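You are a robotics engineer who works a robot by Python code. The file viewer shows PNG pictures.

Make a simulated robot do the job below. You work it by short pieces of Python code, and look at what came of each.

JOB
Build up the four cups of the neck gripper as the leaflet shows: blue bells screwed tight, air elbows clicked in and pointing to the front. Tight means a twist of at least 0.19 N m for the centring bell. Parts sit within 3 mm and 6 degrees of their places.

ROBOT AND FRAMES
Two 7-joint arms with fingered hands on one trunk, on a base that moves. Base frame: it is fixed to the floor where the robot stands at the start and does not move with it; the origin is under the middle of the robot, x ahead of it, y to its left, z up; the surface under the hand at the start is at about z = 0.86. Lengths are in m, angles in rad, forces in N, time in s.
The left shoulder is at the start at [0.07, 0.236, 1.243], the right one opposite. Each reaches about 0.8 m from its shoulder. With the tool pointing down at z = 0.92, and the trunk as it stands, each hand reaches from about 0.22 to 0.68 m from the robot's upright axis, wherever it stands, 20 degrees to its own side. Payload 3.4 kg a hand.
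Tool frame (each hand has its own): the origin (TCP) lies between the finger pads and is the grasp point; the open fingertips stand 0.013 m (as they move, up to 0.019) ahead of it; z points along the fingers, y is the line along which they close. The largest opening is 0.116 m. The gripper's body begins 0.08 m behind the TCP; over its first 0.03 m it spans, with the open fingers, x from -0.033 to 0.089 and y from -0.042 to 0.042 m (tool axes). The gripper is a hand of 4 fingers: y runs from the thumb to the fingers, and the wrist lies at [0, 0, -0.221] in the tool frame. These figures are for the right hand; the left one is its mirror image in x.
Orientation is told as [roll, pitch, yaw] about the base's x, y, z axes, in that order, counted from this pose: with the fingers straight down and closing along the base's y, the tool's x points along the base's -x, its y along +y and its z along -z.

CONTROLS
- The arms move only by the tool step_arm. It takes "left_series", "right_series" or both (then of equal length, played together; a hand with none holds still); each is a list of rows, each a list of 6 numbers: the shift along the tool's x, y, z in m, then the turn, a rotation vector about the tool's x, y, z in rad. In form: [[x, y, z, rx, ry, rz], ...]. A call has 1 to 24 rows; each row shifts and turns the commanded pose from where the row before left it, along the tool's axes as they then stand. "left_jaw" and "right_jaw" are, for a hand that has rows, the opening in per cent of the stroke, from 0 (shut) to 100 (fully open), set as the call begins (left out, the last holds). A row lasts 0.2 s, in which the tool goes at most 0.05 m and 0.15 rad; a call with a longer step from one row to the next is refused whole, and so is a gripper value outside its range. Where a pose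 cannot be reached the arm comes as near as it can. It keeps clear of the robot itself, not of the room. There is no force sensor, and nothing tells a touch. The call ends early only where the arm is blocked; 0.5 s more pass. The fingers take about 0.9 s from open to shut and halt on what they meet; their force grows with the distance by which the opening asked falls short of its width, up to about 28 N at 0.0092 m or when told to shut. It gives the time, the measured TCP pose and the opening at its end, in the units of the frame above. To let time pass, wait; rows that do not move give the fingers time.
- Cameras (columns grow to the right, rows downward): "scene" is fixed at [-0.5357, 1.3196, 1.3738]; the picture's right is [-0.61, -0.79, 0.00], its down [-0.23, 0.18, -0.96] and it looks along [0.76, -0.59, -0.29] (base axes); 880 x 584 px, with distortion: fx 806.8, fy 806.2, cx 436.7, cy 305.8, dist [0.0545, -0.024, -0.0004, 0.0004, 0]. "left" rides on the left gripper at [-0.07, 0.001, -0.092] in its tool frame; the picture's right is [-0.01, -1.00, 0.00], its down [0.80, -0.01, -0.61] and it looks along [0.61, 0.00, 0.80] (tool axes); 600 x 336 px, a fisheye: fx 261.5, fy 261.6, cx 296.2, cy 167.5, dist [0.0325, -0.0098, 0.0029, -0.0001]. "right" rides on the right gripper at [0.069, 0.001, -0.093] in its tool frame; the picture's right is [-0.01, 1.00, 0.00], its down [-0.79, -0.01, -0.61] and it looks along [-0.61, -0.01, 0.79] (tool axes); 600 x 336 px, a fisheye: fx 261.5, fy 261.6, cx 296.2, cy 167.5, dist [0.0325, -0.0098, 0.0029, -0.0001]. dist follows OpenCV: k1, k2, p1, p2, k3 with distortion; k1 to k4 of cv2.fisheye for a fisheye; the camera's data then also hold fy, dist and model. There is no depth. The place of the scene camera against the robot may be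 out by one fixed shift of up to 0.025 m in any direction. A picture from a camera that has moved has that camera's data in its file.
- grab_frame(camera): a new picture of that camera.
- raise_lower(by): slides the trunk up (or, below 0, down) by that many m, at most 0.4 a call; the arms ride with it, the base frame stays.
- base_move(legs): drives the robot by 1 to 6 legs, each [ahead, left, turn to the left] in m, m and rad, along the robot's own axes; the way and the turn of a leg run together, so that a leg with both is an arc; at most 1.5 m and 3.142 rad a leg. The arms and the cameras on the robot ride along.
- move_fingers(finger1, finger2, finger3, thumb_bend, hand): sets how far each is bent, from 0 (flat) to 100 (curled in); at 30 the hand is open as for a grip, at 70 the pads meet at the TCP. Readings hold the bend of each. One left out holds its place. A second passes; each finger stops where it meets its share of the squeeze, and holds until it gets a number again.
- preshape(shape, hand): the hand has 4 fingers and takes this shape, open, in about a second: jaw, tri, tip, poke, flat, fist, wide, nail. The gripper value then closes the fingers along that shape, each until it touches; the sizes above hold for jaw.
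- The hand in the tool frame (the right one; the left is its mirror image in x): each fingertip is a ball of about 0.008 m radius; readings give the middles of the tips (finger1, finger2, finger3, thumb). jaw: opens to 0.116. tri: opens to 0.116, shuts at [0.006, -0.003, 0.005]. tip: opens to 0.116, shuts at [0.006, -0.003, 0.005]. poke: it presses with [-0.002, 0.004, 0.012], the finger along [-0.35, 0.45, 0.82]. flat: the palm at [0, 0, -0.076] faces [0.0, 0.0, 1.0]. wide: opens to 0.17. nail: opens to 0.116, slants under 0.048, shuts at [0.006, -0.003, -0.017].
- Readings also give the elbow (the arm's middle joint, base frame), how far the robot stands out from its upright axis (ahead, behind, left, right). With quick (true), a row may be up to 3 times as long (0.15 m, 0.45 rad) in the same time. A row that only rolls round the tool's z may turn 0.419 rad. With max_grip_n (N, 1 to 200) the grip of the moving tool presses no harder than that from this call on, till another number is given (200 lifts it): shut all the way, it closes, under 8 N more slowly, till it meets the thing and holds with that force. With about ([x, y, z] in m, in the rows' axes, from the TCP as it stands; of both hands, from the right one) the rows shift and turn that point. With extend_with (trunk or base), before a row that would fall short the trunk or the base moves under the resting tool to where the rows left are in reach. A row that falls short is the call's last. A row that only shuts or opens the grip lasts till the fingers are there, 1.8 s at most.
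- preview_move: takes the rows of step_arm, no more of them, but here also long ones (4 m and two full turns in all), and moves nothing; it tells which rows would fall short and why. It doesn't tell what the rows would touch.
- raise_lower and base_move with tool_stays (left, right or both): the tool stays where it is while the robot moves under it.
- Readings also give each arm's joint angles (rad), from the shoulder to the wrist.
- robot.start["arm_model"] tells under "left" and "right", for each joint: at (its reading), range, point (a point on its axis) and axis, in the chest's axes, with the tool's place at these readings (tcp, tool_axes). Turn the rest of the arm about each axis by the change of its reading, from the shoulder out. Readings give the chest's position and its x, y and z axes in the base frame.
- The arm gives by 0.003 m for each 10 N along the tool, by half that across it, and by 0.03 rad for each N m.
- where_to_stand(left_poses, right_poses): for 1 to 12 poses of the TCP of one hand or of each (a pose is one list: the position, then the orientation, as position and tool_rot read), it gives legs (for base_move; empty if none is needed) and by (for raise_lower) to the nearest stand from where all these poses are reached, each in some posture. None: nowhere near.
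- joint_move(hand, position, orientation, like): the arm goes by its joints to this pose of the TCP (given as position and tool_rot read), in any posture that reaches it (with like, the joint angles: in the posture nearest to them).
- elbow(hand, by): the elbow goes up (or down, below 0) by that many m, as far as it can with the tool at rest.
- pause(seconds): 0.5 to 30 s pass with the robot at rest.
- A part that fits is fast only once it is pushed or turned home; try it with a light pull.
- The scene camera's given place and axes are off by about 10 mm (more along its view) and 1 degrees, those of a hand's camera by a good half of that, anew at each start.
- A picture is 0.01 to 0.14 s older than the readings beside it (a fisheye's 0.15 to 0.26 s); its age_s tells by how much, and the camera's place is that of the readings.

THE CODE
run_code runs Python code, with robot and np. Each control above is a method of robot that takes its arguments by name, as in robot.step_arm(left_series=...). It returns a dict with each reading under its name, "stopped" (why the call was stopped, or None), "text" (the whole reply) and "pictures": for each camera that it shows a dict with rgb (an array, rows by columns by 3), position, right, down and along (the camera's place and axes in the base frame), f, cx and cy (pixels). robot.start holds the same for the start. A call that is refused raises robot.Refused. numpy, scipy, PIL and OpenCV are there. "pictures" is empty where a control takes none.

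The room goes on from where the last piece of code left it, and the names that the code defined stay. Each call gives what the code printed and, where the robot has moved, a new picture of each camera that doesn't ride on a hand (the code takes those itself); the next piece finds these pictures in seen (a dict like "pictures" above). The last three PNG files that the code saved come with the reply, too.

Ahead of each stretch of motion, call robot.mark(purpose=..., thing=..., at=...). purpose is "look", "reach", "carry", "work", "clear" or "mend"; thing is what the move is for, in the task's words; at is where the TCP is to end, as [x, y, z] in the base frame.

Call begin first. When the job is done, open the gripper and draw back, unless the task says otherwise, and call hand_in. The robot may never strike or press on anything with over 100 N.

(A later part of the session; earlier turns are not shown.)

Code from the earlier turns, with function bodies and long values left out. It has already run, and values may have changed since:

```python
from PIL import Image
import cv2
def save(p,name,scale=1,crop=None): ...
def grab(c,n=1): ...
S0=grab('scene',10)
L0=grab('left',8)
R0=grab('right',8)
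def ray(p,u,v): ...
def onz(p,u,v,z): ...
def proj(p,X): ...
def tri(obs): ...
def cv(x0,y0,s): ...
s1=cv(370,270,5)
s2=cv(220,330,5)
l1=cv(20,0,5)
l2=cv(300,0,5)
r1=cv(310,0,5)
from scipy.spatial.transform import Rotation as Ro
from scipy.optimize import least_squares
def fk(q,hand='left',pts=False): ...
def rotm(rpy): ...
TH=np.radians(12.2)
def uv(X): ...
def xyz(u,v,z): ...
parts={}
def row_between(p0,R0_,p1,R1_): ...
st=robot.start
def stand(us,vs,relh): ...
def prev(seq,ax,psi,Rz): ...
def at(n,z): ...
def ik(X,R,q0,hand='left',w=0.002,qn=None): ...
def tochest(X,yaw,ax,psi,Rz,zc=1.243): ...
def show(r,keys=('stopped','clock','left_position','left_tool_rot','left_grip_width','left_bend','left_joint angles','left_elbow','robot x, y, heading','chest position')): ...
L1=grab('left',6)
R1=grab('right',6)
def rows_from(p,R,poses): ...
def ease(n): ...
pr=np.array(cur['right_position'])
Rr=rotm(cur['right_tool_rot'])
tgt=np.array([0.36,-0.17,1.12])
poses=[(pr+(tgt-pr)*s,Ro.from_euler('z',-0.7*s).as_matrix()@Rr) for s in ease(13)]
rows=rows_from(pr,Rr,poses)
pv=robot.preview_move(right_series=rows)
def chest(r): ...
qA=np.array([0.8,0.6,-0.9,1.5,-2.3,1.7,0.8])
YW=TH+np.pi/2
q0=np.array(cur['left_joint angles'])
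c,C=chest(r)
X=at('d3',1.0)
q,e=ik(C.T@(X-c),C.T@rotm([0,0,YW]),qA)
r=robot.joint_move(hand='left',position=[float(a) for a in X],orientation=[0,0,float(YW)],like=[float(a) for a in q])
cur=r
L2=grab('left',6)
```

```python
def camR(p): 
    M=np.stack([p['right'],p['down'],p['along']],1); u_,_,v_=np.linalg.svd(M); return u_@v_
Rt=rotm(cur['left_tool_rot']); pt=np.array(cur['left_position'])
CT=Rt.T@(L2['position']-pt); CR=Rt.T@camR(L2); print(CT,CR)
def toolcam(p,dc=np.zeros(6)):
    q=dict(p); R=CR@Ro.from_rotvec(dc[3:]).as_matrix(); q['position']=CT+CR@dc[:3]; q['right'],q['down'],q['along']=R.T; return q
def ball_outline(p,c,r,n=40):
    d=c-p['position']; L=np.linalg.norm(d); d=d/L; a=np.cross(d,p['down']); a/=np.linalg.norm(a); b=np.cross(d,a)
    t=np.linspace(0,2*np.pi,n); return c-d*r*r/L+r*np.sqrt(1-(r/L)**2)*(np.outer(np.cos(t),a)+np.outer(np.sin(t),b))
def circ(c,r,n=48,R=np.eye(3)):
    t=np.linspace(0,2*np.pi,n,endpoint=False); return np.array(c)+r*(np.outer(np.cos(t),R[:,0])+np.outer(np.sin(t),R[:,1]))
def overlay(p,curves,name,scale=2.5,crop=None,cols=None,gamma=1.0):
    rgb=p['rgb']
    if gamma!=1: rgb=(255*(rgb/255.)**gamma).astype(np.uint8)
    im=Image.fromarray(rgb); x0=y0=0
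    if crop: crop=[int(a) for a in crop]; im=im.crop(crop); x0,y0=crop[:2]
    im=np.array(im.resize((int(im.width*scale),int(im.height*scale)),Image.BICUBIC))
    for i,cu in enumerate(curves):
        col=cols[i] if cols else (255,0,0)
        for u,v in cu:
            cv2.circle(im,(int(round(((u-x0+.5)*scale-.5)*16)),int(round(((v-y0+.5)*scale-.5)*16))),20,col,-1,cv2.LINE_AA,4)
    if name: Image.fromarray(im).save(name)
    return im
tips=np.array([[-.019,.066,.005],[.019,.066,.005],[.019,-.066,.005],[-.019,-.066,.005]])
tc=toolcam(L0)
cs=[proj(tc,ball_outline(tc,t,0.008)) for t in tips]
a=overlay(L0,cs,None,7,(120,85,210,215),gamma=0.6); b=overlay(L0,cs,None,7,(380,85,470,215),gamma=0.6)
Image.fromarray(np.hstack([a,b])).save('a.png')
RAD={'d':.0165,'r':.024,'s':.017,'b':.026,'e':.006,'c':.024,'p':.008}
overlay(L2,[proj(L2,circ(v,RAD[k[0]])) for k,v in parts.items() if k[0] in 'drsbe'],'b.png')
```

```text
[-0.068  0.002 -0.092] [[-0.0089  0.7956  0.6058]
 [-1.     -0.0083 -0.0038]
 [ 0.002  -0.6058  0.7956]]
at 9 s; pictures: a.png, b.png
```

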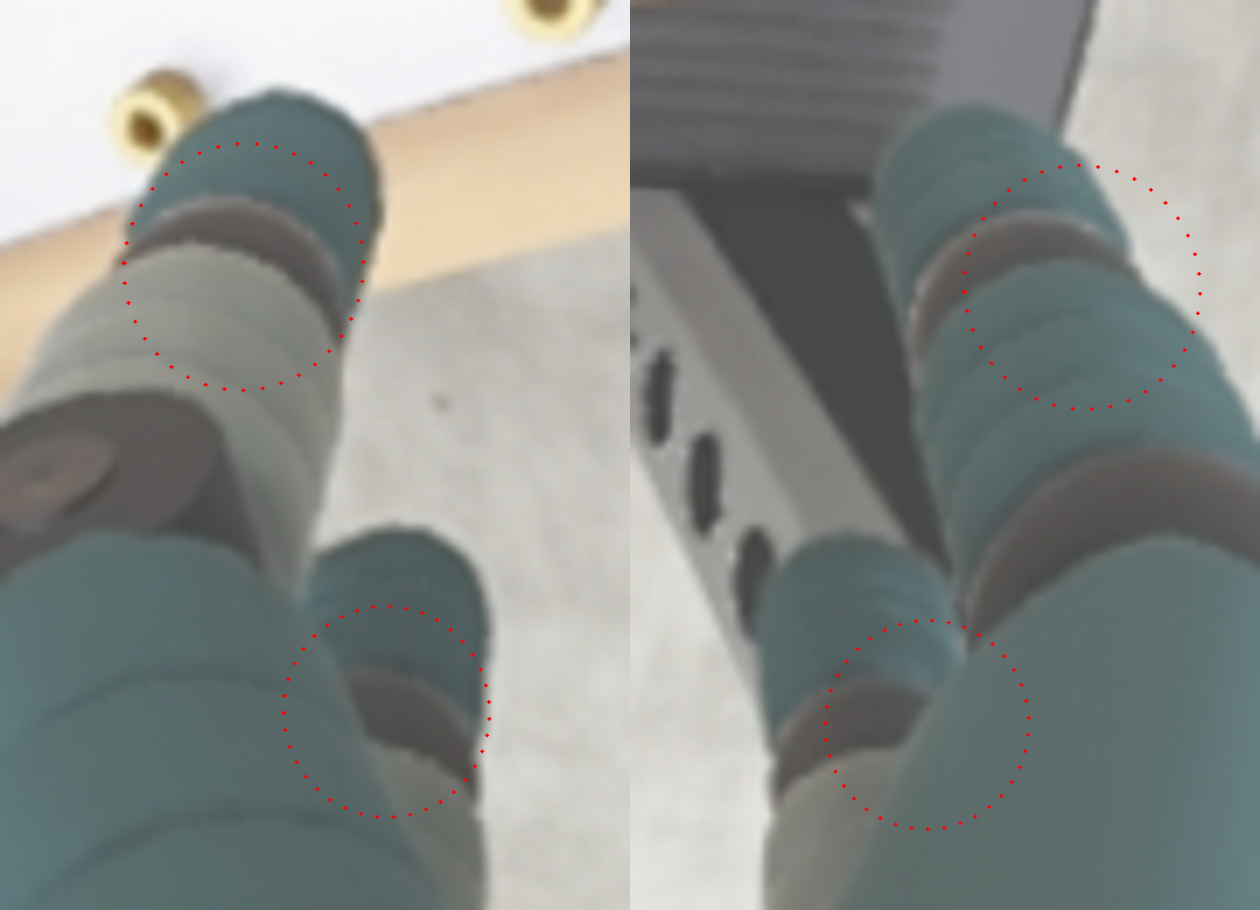

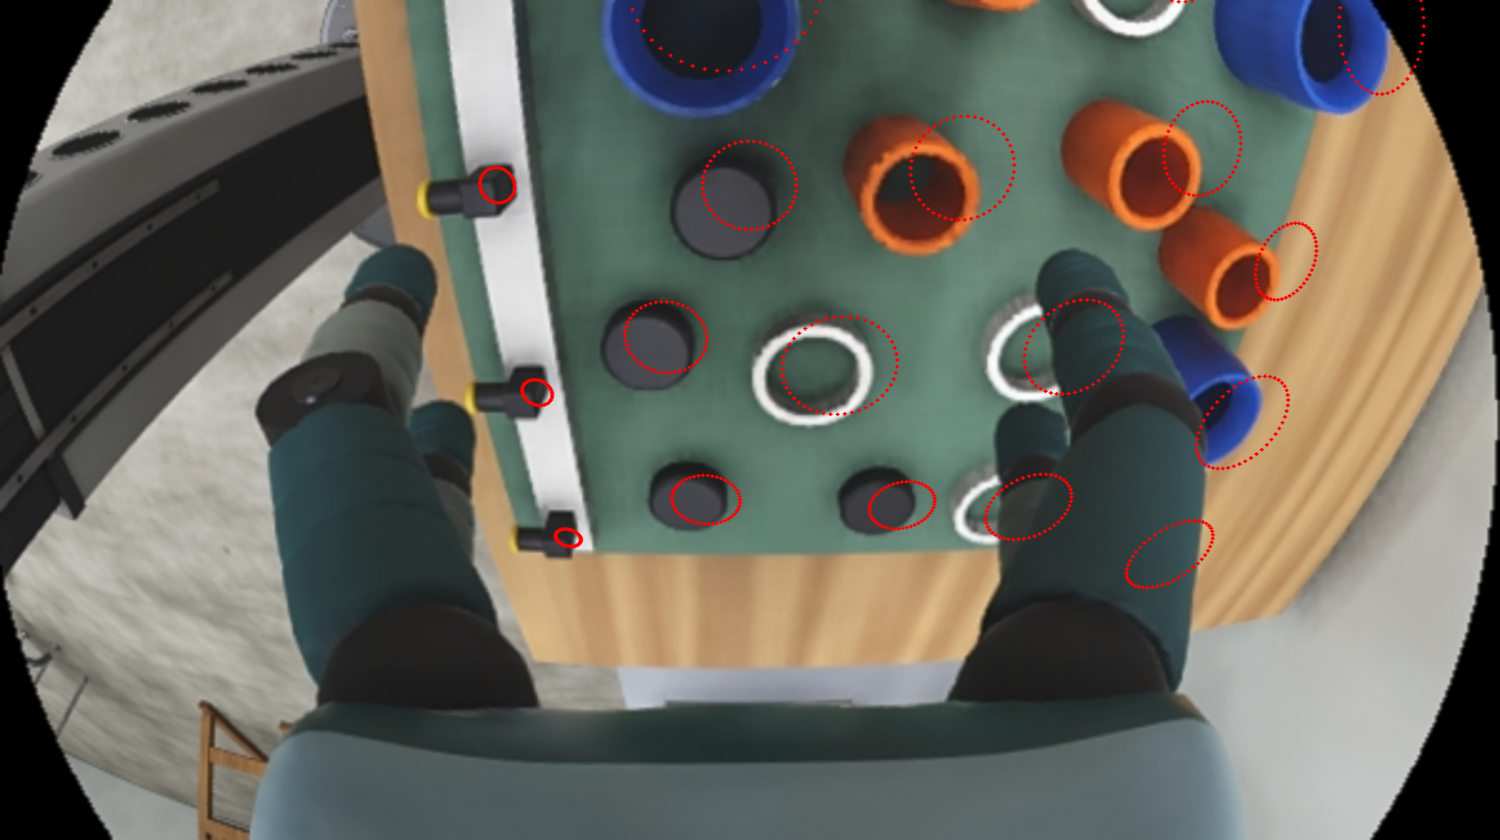

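```python
h=cv(0,0,2.5)
VIEWS={'S0':(S0,'S'),'L0':(L0,'L'),'L1':(L1,'L'),'L2':(L2,'L'),'R0':(R0,'R'),'R1':(R1,'R')}
PO=[]
def add(v,f,d):
    for k,px in d.items(): PO.append((v,k,f(*px)))
add('L2',h,dict(d3=(723,213),d2=(647,352),d1=(688,503),d4=(878,507),r2=(812,375),s1=(920,198),s3=(1155,176),s4=(1243,285),b1=(700,20)))
add('L1',h,dict(c4=(773,208),c3=(583,246),p4=(792,308),p3=(624,341),p2=(476,373),b1=(1163,149),d3=(1221,123),d2=(1278,165),d1=(1356,147),r2=(1301,70),s1=(1233,32)))
add('R1',h,dict(d1=(640,39),d4=(681,207),r2=(806,110),r1=(704,313),r3=(861,274),r4=(1115,242),s1=(995,145),s2=(1135,158),s3=(1026,286),s4=(968,382),b2=(732,440),b3=(866,416)))
add('R0',r1,dict(d1=(314,307),d2=(604,226),d3=(781,316),d4=(329,608),r1=(329,789),r2=(567,456),r4=(971,672),s1=(860,541),s2=(1043,559),b1=(1028,318),b2=(353,1015)))
add('L0',l1,dict(p1=(227,670),p2=(387,601),p3=(605,517),p4=(892,424),c1=(108,535),c2=(262,441),c3=(480,324),c4=(785,199)))
add('L0',l2,dict(d1=(970,32),d2=(745,66)))
add('S0',s2,dict(p1=(509,541),p2=(786,415),p3=(1027,306),p4=(1239,212),c1=(330,405),c2=(610,293),c3=(853,198),c4=(1070,112)))
add('S0',s1,dict(d1=(1107,305),d2=(1020,369),d4=(900,254),r1=(766,218),r2=(880,322),r4=(365,378),s1=(688,288),s2=(515,333),s3=(475,250),s4=(414,199),b1=(766,350),b2=(618,102),b3=(493,146),b4=(213,241)))
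def adj(p,dc,dv=np.zeros(6)):
    q=dict(p); R0_=camR(p); R=Ro.from_rotvec(dv[3:]).as_matrix()@R0_@Ro.from_rotvec(dc[3:]).as_matrix()
    q['position']=p['position']+R0_@dc[:3]+dv[:3]; q['right'],q['down'],q['along']=R.T; return q
names=[k for k in parts if k[0]!='e']; cls='drsbcp'
def unpack(x):
    M={'S':x[0:6],'L':x[6:12],'R':x[12:18]}; Z=dict(zip(cls,x[18:24])); P={k:np.r_[x[24+2*i:26+2*i],Z[k[0]]] for i,k in enumerate(names)}; return M,Z,P
def res(x):
    M,Z,P=unpack(x); cams={v:adj(p,M[m]) for v,(p,m) in VIEWS.items()}
    o=[(proj(cams[v],P[k])[0]-px)/0.5 for v,k,px in PO]
    return np.r_[np.concatenate(o),M['S']/np.r_[[.02]*3,[.015]*3],M['L']/np.r_[[.005]*3,[.008]*3],M['R']/np.r_[[.005]*3,[.008]*3]]
x0=np.r_[np.zeros(18),.868,.868,.898,.905,.945,.93,np.concatenate([parts[k][:2] for k in names])]
s=least_squares(res,x0,loss='soft_l1'); M,Z,P=unpack(s.x)
cov=np.linalg.inv(s.jac.T@s.jac); sd=np.sqrt(np.diag(cov))
print(M,Z,'\nsd',sd[:24]); print('rms px',np.sqrt(np.mean(s.fun[:-18]**2))*.5)
for k in P: print(k,P[k],uv(P[k]))
tc=toolcam(L0,M['L']); cs=[proj(tc,ball_outline(tc,t,0.008)) for t in tips]
a=overlay(L0,cs,None,7,(120,85,210,215),gamma=0.6); b=overlay(L0,cs,None,7,(380,85,470,215),gamma=0.6)
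Image.fromarray(np.hstack([a,b])).save('a.png')
```

```text
{'S': array([ 0.0308,  0.0238, -0.0068,  0.0089,  0.0033, -0.0092]), 'L': array([ 0.0016,  0.0049, -0.0031,  0.0005,  0.0107,  0.0022]), 'R': array([-0.0044, -0.005 ,  0.0019, -0.0066, -0.0129, -0.0094])} {'d': np.float64(0.8661325788947546), 'r': np.float64(0.8655899104797005), 's': np.float64(0.8960690114510411), 'b': np.float64(0.9010035497245353), 'c': np.float64(0.9381247443573055), 'p': np.float64(0.9218974485272488)} 
sd [0.0046 0.006  0.0058 0.0029 0.0034 0.0034 0.001  0.0032 0.0037 0.0043 0.0029 0.002  0.0018 0.0034 0.0038 0.006  0.0043 0.0025 0.0047 0.0047 0.0047
 0.0047 0.0047 0.0047]
rms px 0.2820490475232135
d1 [0.4245 0.1491 0.8661] [0.4464 0.0561 0.8661]
d2 [0.3926 0.2324 0.8661] [0.4329 0.1442 0.8661]
d3 [0.411  0.2982 0.8661] [0.4648 0.2046 0.8661]
d4 [0.5196 0.1661 0.8661] [0.5429 0.0525 0.8661]
r1 [0.5885 0.1766 0.8656] [0.6126 0.0483 0.8656]
r2 [0.4637 0.2349 0.8656] [0.5029 0.1316 0.8656]
r3 [0.5614 0.2712 0.8656] [0.606  0.1465 0.8656]
r4 [0.5298 0.4335 0.8656] [0.6094 0.3117 0.8656]
s1 [0.4703 0.3295 0.8961] [0.5293 0.2227 0.8961]
s2 [0.4678 0.4145 0.8961] [0.5448 0.3063 0.8961]
s3 [0.5511 0.3643 0.8961] [0.6156 0.2396 0.8961]
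b1 [0.3901 0.3673 0.901 ] [0.4589 0.2766 0.901 ]
b2 [0.6616 0.1931 0.901 ] [0.6875 0.0489 0.901 ]
b4 [0.6058 0.4468 0.901 ] [0.6865 0.3087 0.901 ]
s4 [0.618  0.3402 0.8961] [0.676  0.202  0.8961]
b3 [0.6417 0.2776 0.901 ] [0.6858 0.1357 0.901 ]
c1 [0.2873 0.8762 0.9381] [0.466  0.7957 0.9381]
c2 [0.3079 0.7822 0.9381] [0.4663 0.6994 0.9381]
c3 [0.329  0.6881 0.9381] [0.467  0.603  0.9381]
c4 [0.3484 0.5945 0.9381] [0.4662 0.5074 0.9381]
p1 [0.2231 0.8625 0.9219] [0.4003 0.7959 0.9219]
p2 [0.2437 0.7682 0.9219] [0.4006 0.6993 0.9219]
p3 [0.2644 0.6743 0.9219] [0.4009 0.6032 0.9219]
p4 [0.285  0.5807 0.9219] [0.4012 0.5073 0.9219]
at 9 s; pictures: a.png
```

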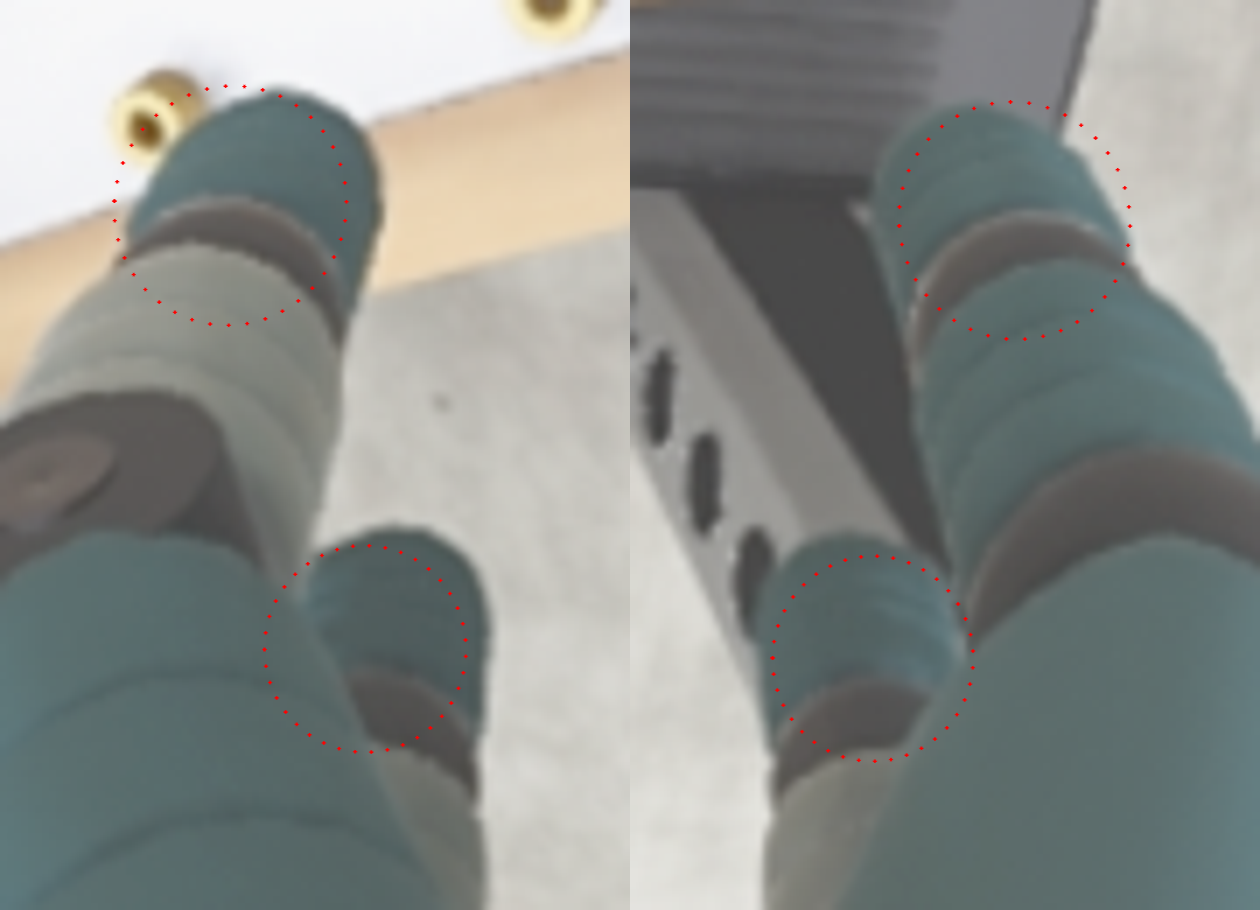

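```python
from scipy.ndimage import map_coordinates, gaussian_filter1d
def edge_search(p,pts,nrm,rng=3.0,sign=0,chan=None,step=0.1):
    """pts Nx2, nrm Nx2 outward; sign +1: brighter outward; returns found pts, strength"""
    img=p['rgb'].astype(float); t=np.arange(-rng-1.5,rng+1.5+1e-6,step)
    uu=pts[:,0,None]+nrm[:,0,None]*t; vv=pts[:,1,None]+nrm[:,1,None]*t
    pr=np.stack([map_coordinates(img[:,:,c],[vv,uu],order=1,mode='nearest') for c in range(3)],-1)
    g=gaussian_filter1d(pr,0.6/step,axis=1,order=1)/step
    if chan is not None: sc=g@np.array(chan,float)
    elif sign: sc=sign*g.mean(-1)
    else: sc=np.linalg.norm(g,axis=-1)/np.sqrt(3)
    m=np.abs(t)<=rng; sc=sc[:,m]; tt=t[m]; i=sc.argmax(1); st=sc[np.arange(len(i)),i]
    ok=(i>0)&(i<len(tt)-1)&(uu.min(1)>1)&(uu.max(1)<img.shape[1]-2)&(vv.min(1)>0)&(vv.max(1)<img.shape[0]-2)
    return pts+nrm*tt[i][:,None],st*ok
def normals(px):
    t=np.roll(px,-1,0)-np.roll(px,1,0); n=np.stack([t[:,1],-t[:,0]],1); n/=np.linalg.norm(n,axis=1)[:,None]
    if np.mean(np.sum(n*(px-px.mean(0)),1))<0: n=-n
    return n
TIPO=[]; cs=[]
fa=cv(120,85,7); fb=cv(380-90,85,7)
for ti,(cx,cy),rad,a0,a1,pp in [(0,fa(272,200),15.5,-130,0,L0),(1,fa(395,622),13.7,-130,0,L0),(3,fb(980,208),15.2,-175,-55,L2),(2,fb(855,630),13.7,-180,-50,L0)]:
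    an=np.radians(np.arange(a0,a1+1,10)); n=np.stack([np.cos(an),np.sin(an)],1); pts=np.array([cx,cy])+rad*n
    e,stg=edge_search(pp,pts,n,2.5,sign=1); e=e[stg>4]; TIPO.append((ti,e)); cs.append(e); print(ti,stg.round())
def tipres(dc,r,dz=0):
    tc=toolcam(L0,dc); o=[]
    for ti,e in TIPO:
        c=tips[ti]+[0,0,dz]-tc['position']; L=np.linalg.norm(c)
        for u,v in e: o.append((np.arccos(ray(tc,u,v)@c/L)-np.arcsin(r/L))*261.5)
    return np.array(o)
# nominal mount from all left views
sm=[]
for p_,pos,rot in [(L0,st['left_position'],st['left_tool_rot']),(L1,[0.3839,0.617,1.1384],[-0.007,0.002,0.0]),(L2,cur['left_position'],cur['left_tool_rot'])]:
    Rt=rotm(rot); sm.append((Rt.T@(p_['position']-np.array(pos)),Rt.T@camR(p_))); print(sm[-1][0],sm[-1][1].ravel())
```

```text
0 [24. 45. 69. 69. 71. 67. 74. 78. 79. 62. 44. 48. 50. 59.]
1 [49. 50. 49. 51. 47. 53. 49. 51. 50. 51. 46. 51. 47. 49.]
3 [29. 34. 32. 30. 30. 31. 29. 29. 23. 19. 22. 21. 17.]
2 [ 0.  0.  0.  1.  7. 26. 23. 16. 14. 14. 16. 14.  3. -0.]
[-0.07    0.0002 -0.0913] [-0.0105  0.7952  0.6063 -0.9999 -0.0086 -0.0061  0.0003 -0.6063  0.7952]
[-0.0682  0.     -0.0934] [-0.0108  0.7951  0.6064 -0.9999 -0.0102 -0.0044  0.0027 -0.6064  0.7951]
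[-0.068  0.002 -0.092] [-0.0089  0.7956  0.6058 -1.     -0.0083 -0.0038  0.002  -0.6058  0.7956]
at 9 s; pictures: none, as the robot has not moved
```

```python
CT=np.array([-0.0696,0.0008,-0.0922]); CR=Ro.from_matrix(np.array([a[1] for a in sm])).mean().as_matrix()
TIPO=[(ti,e) for ti,e in TIPO]; TIPO[3]=(2,TIPO[3][1][1:])
def res2(x):
    return np.r_[res(x[:-1]),tipres(x[6:12],x[-1])/1.0,(x[-1]-0.008)/0.0005]
s=least_squares(res2,np.r_[s.x,0.008],loss='soft_l1'); M,Z,P=unpack(s.x[:-1]); sd=np.sqrt(np.diag(np.linalg.inv(s.jac.T@s.jac)))
print(M,Z,s.x[-1],'\nsd',sd[:24]); print(tipres(M['L'],s.x[-1]).round(1))
for k in P: print(k,P[k],uv(P[k]))
tc=toolcam(L0,M['L']); cs=[proj(tc,ball_outline(tc,t,s.x[-1])) for t in tips]
a=overlay(L0,cs,None,7,(120,85,210,215),gamma=0.6); b=overlay(L0,cs,None,7,(380,85,470,215),gamma=0.6)
Image.fromarray(np.hstack([a,b])).save('a.png')
C_={v:adj(p,M[m]) for v,(p,m) in VIEWS.items()}
RAD={'d':.017,'r':.0235,'s':.018,'b':.025,'e':.006,'c':.024,'p':.008}
overlay(C_['L2'],[proj(C_['L2'],circ(v,RAD[k[0]])) for k,v in P.items() if k[0] in 'drsbe'],'b.png',5,(230,0,530,220),gamma=0.7)
overlay(C_['S0'],[proj(C_['S0'],circ(v,RAD[k[0]],24)) for k,v in P.items()],'c.png',5,(360,275,660,420))
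```

```text
{'S': array([ 0.0274,  0.0207, -0.0082,  0.0103,  0.006 , -0.0101]), 'L': array([-0.0006,  0.0073, -0.008 , -0.0046,  0.0141,  0.0046]), 'R': array([-0.0052, -0.0017, -0.0034, -0.0052, -0.0126, -0.0094])} {'d': np.float64(0.8719829234849605), 'r': np.float64(0.8712633054350079), 's': np.float64(0.9015519987958477), 'b': np.float64(0.9066340397762743), 'c': np.float64(0.9430388594334019), 'p': np.float64(0.9270167313146785)} 0.007566934628495698 
sd [0.0038 0.0038 0.0057 0.0028 0.0028 0.0035 0.0004 0.0005 0.0004 0.0021 0.002  0.0011 0.0017 0.002  0.0015 0.0054 0.0043 0.0024 0.001  0.0011 0.001
 0.0011 0.001  0.001 ]
[-0.2 -0.6 -0.5 -0.8 -0.3 -0.4 -0.3 -0.5 -0.   0.1  0.   0.1  0.1  0.3  1.3  0.8  0.5  0.4  0.4  0.3  0.4  0.2  0.1  0.  -0.1 -0.3 -0.3 -0.1 -0.1
 -0.4 -0.5 -0.4 -0.4 -0.3 -0.3 -0.3  0.  -0.  -0.4 -0.3  0.2 -0.1  0.2  0.3  0.4  0.7  0.7  0.8]
d1 [0.4235 0.1485 0.872 ] [0.4453 0.0556 0.872 ]
d2 [0.3916 0.2321 0.872 ] [0.4319 0.1441 0.872 ]
d3 [0.41   0.2978 0.872 ] [0.4637 0.2044 0.872 ]
d4 [0.5187 0.1652 0.872 ] [0.5419 0.0519 0.872 ]
r1 [0.5876 0.1759 0.8713] [0.6115 0.0478 0.8713]
r2 [0.4628 0.2343 0.8713] [0.5019 0.1312 0.8713]
r3 [0.5605 0.2706 0.8713] [0.605  0.146  0.8713]
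r4 [0.5289 0.4331 0.8713] [0.6085 0.3115 0.8713]
s1 [0.4694 0.3292 0.9016] [0.5284 0.2226 0.9016]
s2 [0.467  0.4143 0.9016] [0.544  0.3063 0.9016]
s3 [0.5503 0.3639 0.9016] [0.6148 0.2394 0.9016]
b1 [0.3889 0.3671 0.9066] [0.4577 0.2767 0.9066]
b2 [0.6607 0.1923 0.9066] [0.6864 0.0484 0.9066]
b4 [0.6043 0.4468 0.9066] [0.6851 0.309  0.9066]
s4 [0.6176 0.3397 0.9016] [0.6754 0.2015 0.9016]
b3 [0.6408 0.2769 0.9066] [0.6849 0.1353 0.9066]
c1 [0.287  0.8767 0.943 ] [0.4658 0.7963 0.943 ]
c2 [0.3075 0.7826 0.943 ] [0.466 0.7   0.943]
c3 [0.3283 0.6889 0.943 ] [0.4665 0.604  0.943 ]
c4 [0.3477 0.5951 0.943 ] [0.4656 0.5082 0.943 ]
p1 [0.2226 0.8633 0.927 ] [0.4    0.7967 0.927 ]
p2 [0.243  0.7691 0.927 ] [0.4    0.7004 0.927 ]
p3 [0.2636 0.6752 0.927 ] [0.4003 0.6043 0.927 ]
p4 [0.2841 0.5815 0.927 ] [0.4005 0.5083 0.927 ]
at 9 s; pictures: a.png, b.png, c.png
```

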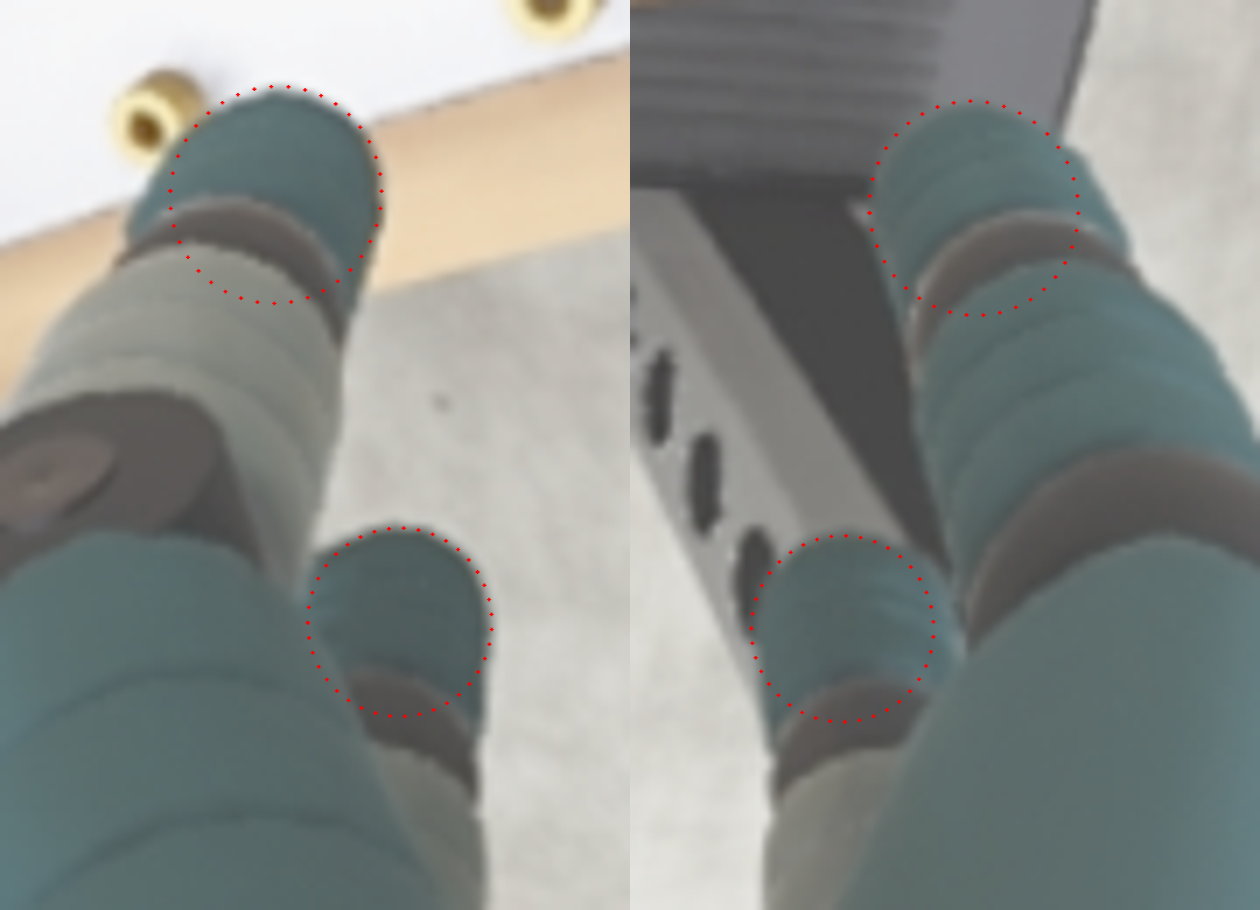

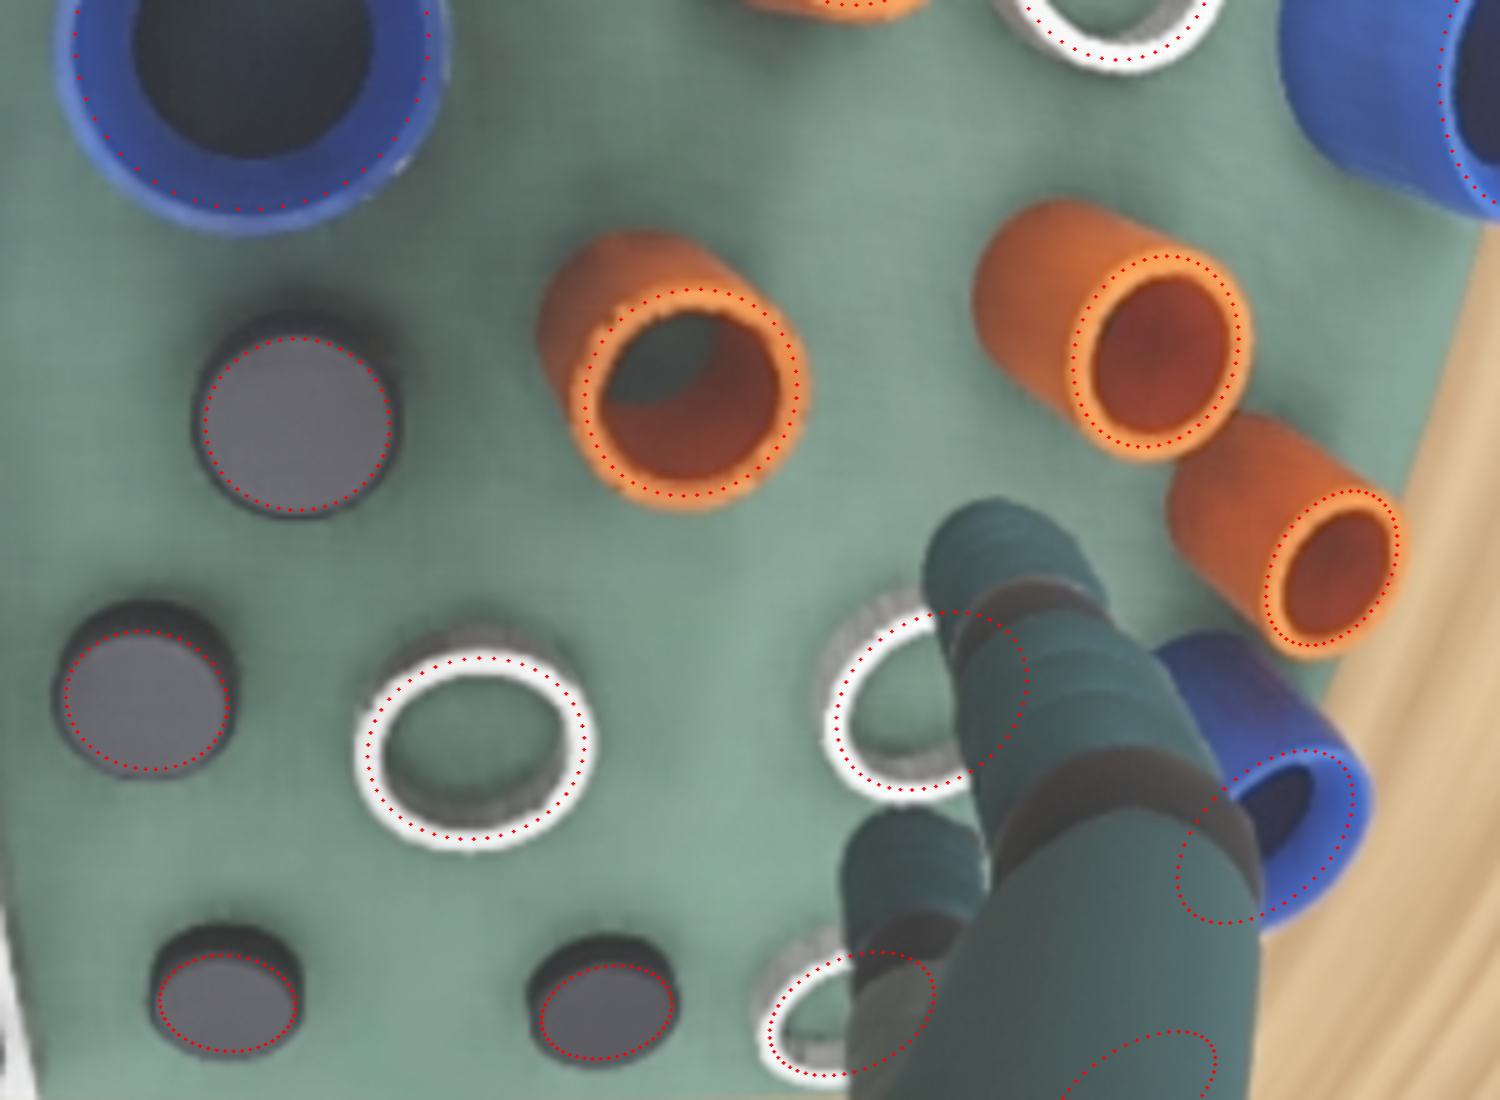

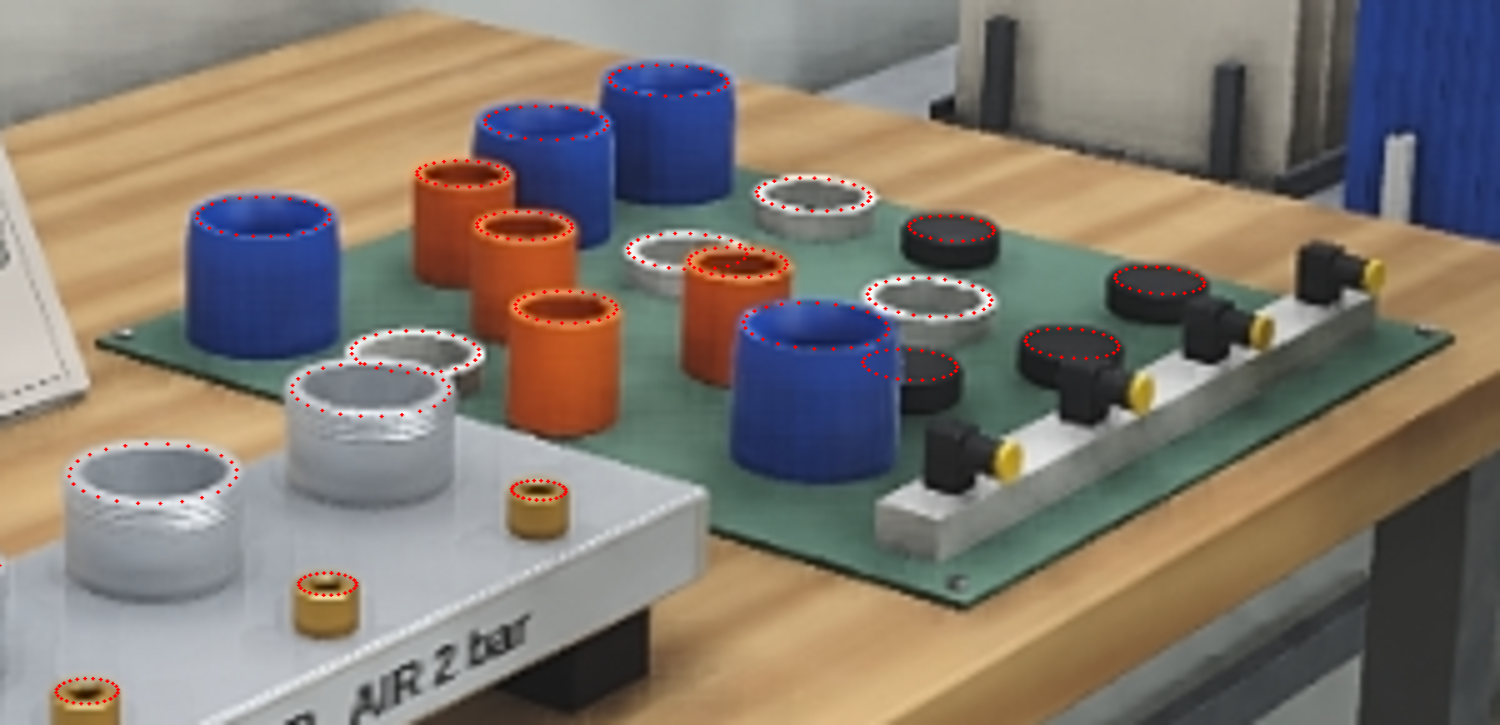

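```python
GR=np.array([1,1,1])/3.
def find_edges(p,c,r,chan,side=None,rng=2.5,n=48,thr=3,R=np.eye(3)):
    X=circ(c,r,n,R); px=proj(p,X); nr=normals(px)
    e,stg=edge_search(p,px,nr,rng,chan=chan); ok=stg>thr
    if side:
        d=p['position']-np.array(c); d=d-R[:,2]*(d@R[:,2]); d/=np.linalg.norm(d); cs_=((X-c)/r)@d
        ok&=(cs_>0.05) if side=='near' else (cs_<-0.05)
    return e[ok]
def rays(p,E):
    E=np.atleast_2d(E); k=p['dist']; xd=(E[:,0]-p['cx'])/p['f']; yd=(E[:,1]-p['cy'])/p['fy']
    if p['model']=='fisheye':
        td=np.hypot(xd,yd); th=td.copy()
        for i in range(6): th-=(th*(1+k[0]*th**2+k[1]*th**4+k[2]*th**6+k[3]*th**8)-td)/(1+3*k[0]*th**2+5*k[1]*th**4+7*k[2]*th**6+9*k[3]*th**8)
        s_=np.sin(th)/np.maximum(td,1e-9); return np.stack([xd*s_,yd*s_,np.cos(th)],1)
    K=np.array([[p['f'],0,p['cx']],[0,p['fy'],p['cy']],[0,0,1.]])
    xy=cv2.undistortPoints(E[:,None,:].astype(float),K,np.array(k))[:,0]; d=np.c_[xy,np.ones(len(xy))]; return d/np.linalg.norm(d,axis=1)[:,None]
def cres(p,D,c,r,nrm=np.array([0,0,1.])):
    """pixel distance of rays D (camera frame) from the circle"""
    W=D@np.stack([p['right'],p['down'],p['along']]); o=p['position']-c
    wn=W@nrm; t=-(o@nrm)/wn; Q=o+W*t[:,None]; rho=np.linalg.norm(Q,axis=1); n_=Q/rho[:,None]
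    g=n_-np.outer(np.sum(n_*W,1)/wn,nrm)
    return (rho-r)/(t*np.linalg.norm(g,axis=1))*p['f']
OR=np.array([-.5,.25,.25])*1.0; BL=np.array([.25,.25,-.5])
FE={'d_to':('d',.0188,.871,GR,'far'),'d_bot':('d',.0188,.860,np.array([-.3,1,-.3]),'near'),
    'r_to':('r',.026,.8713,-GR,None),'r_ti':('r',.021,.8713,GR,None),'r_bot':('r',.026,.860,np.array([-.5,.5,0]),'near'),
    's_to':('s',.020,.9016,np.array([-.5,-.2,0]),None),'s_ti':('s',.0158,.9016,np.array([.5,.5,0]),None),'s_bot':('s',.020,.860,OR,'near'),
    'b_to':('b',.0278,.9066,BL,'far'),'b_bot':('b',.030,.860,BL,'near'),
    'c_ti':('c',.021,.943,GR,None),'c_to':('c',.025,.943,-GR,None),
    'p_ti':('p',.0035,.927,GR,None),'p_to':('p',.0085,.927,np.array([-.5,0,.5]),'far')}
VIS={'L2':'d1 d2 d3 d4 r2 s1 s3 s4 b1','L1':'c3 c4 p2 p3 p4 b1 d1 d2 r2 s1','L0':'c1 c2 c3 c4 p1 p2 p4 d1 d2','S0':'c1 c2 c3 c4 p1 p2 p3 p4 d1 d2 d4 r1 r2 s2 b1 b2 b4'}
def collect(C_,P,G,rng):
    O=[]
    for v,ks in VIS.items():
        for k in ks.split():
            for fn,(cl,r0,z0,ch,side) in FE.items():
                if cl!=k[0]: continue
                r_,z_=G[fn]; E=find_edges(C_[v],np.r_[P[k][:2],z_],r_,ch,side,rng if cl!='p' else min(rng,1.5))
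                if len(E)>3: O.append((v,k,fn,E,rays(C_[v],E)))
    return O
G={fn:(f[1],f[2]) for fn,f in FE.items()}
for it,rng in enumerate([2.5,1.5,1.2]):
    O=collect(C_,P,G,rng)
    for fn in FE:
        oo=[o for o in O if o[2]==fn]
        f=lambda x:np.concatenate([cres(C_[v],D,np.r_[P[k][:2],x[1]],x[0]) for v,k,_,E,D in oo])
        ss=least_squares(f,G[fn],loss='cauchy',f_scale=0.3,x_scale=1e-3); G[fn]=tuple(ss.x)
        if it==2: print(fn,ss.x,len(ss.fun),np.median(np.abs(ss.fun)).round(2))
overlay(C_['L2'],[o[3] for o in O if o[0]=='L2'],'b.png',5,(230,0,530,220),gamma=0.7)
overlay(C_['L1'],[o[3] for o in O if o[0]=='L1'],'a.png',8,(180,45,350,165))
overlay(C_['S0'],[o[3] for o in O if o[0]=='S0'],'c.png',5,(360,275,660,420))
```

```text
d_to [0.0198 0.8725] 247 0.2
d_bot [0.0189 0.8607] 191 0.2
r_to [0.0259 0.8716] 191 0.3
r_ti [0.0202 0.871 ] 184 0.19
r_bot [0.0257 0.8595] 51 0.17
s_to [0.0199 0.9028] 198 0.34
s_ti [0.0152 0.9027] 229 0.36
s_bot [0.0192 0.8604] 99 0.28
b_to [0.0287 0.9068] 111 0.21
b_bot [0.028  0.8592] 81 0.19
c_ti [0.0207 0.9434] 442 0.29
c_to [0.0254 0.9438] 378 0.3
p_ti [0.0041 0.9265] 478 0.33
p_to [0.0087 0.9269] 228 0.19
at 9 s; pictures: b.png, a.png, c.png
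```

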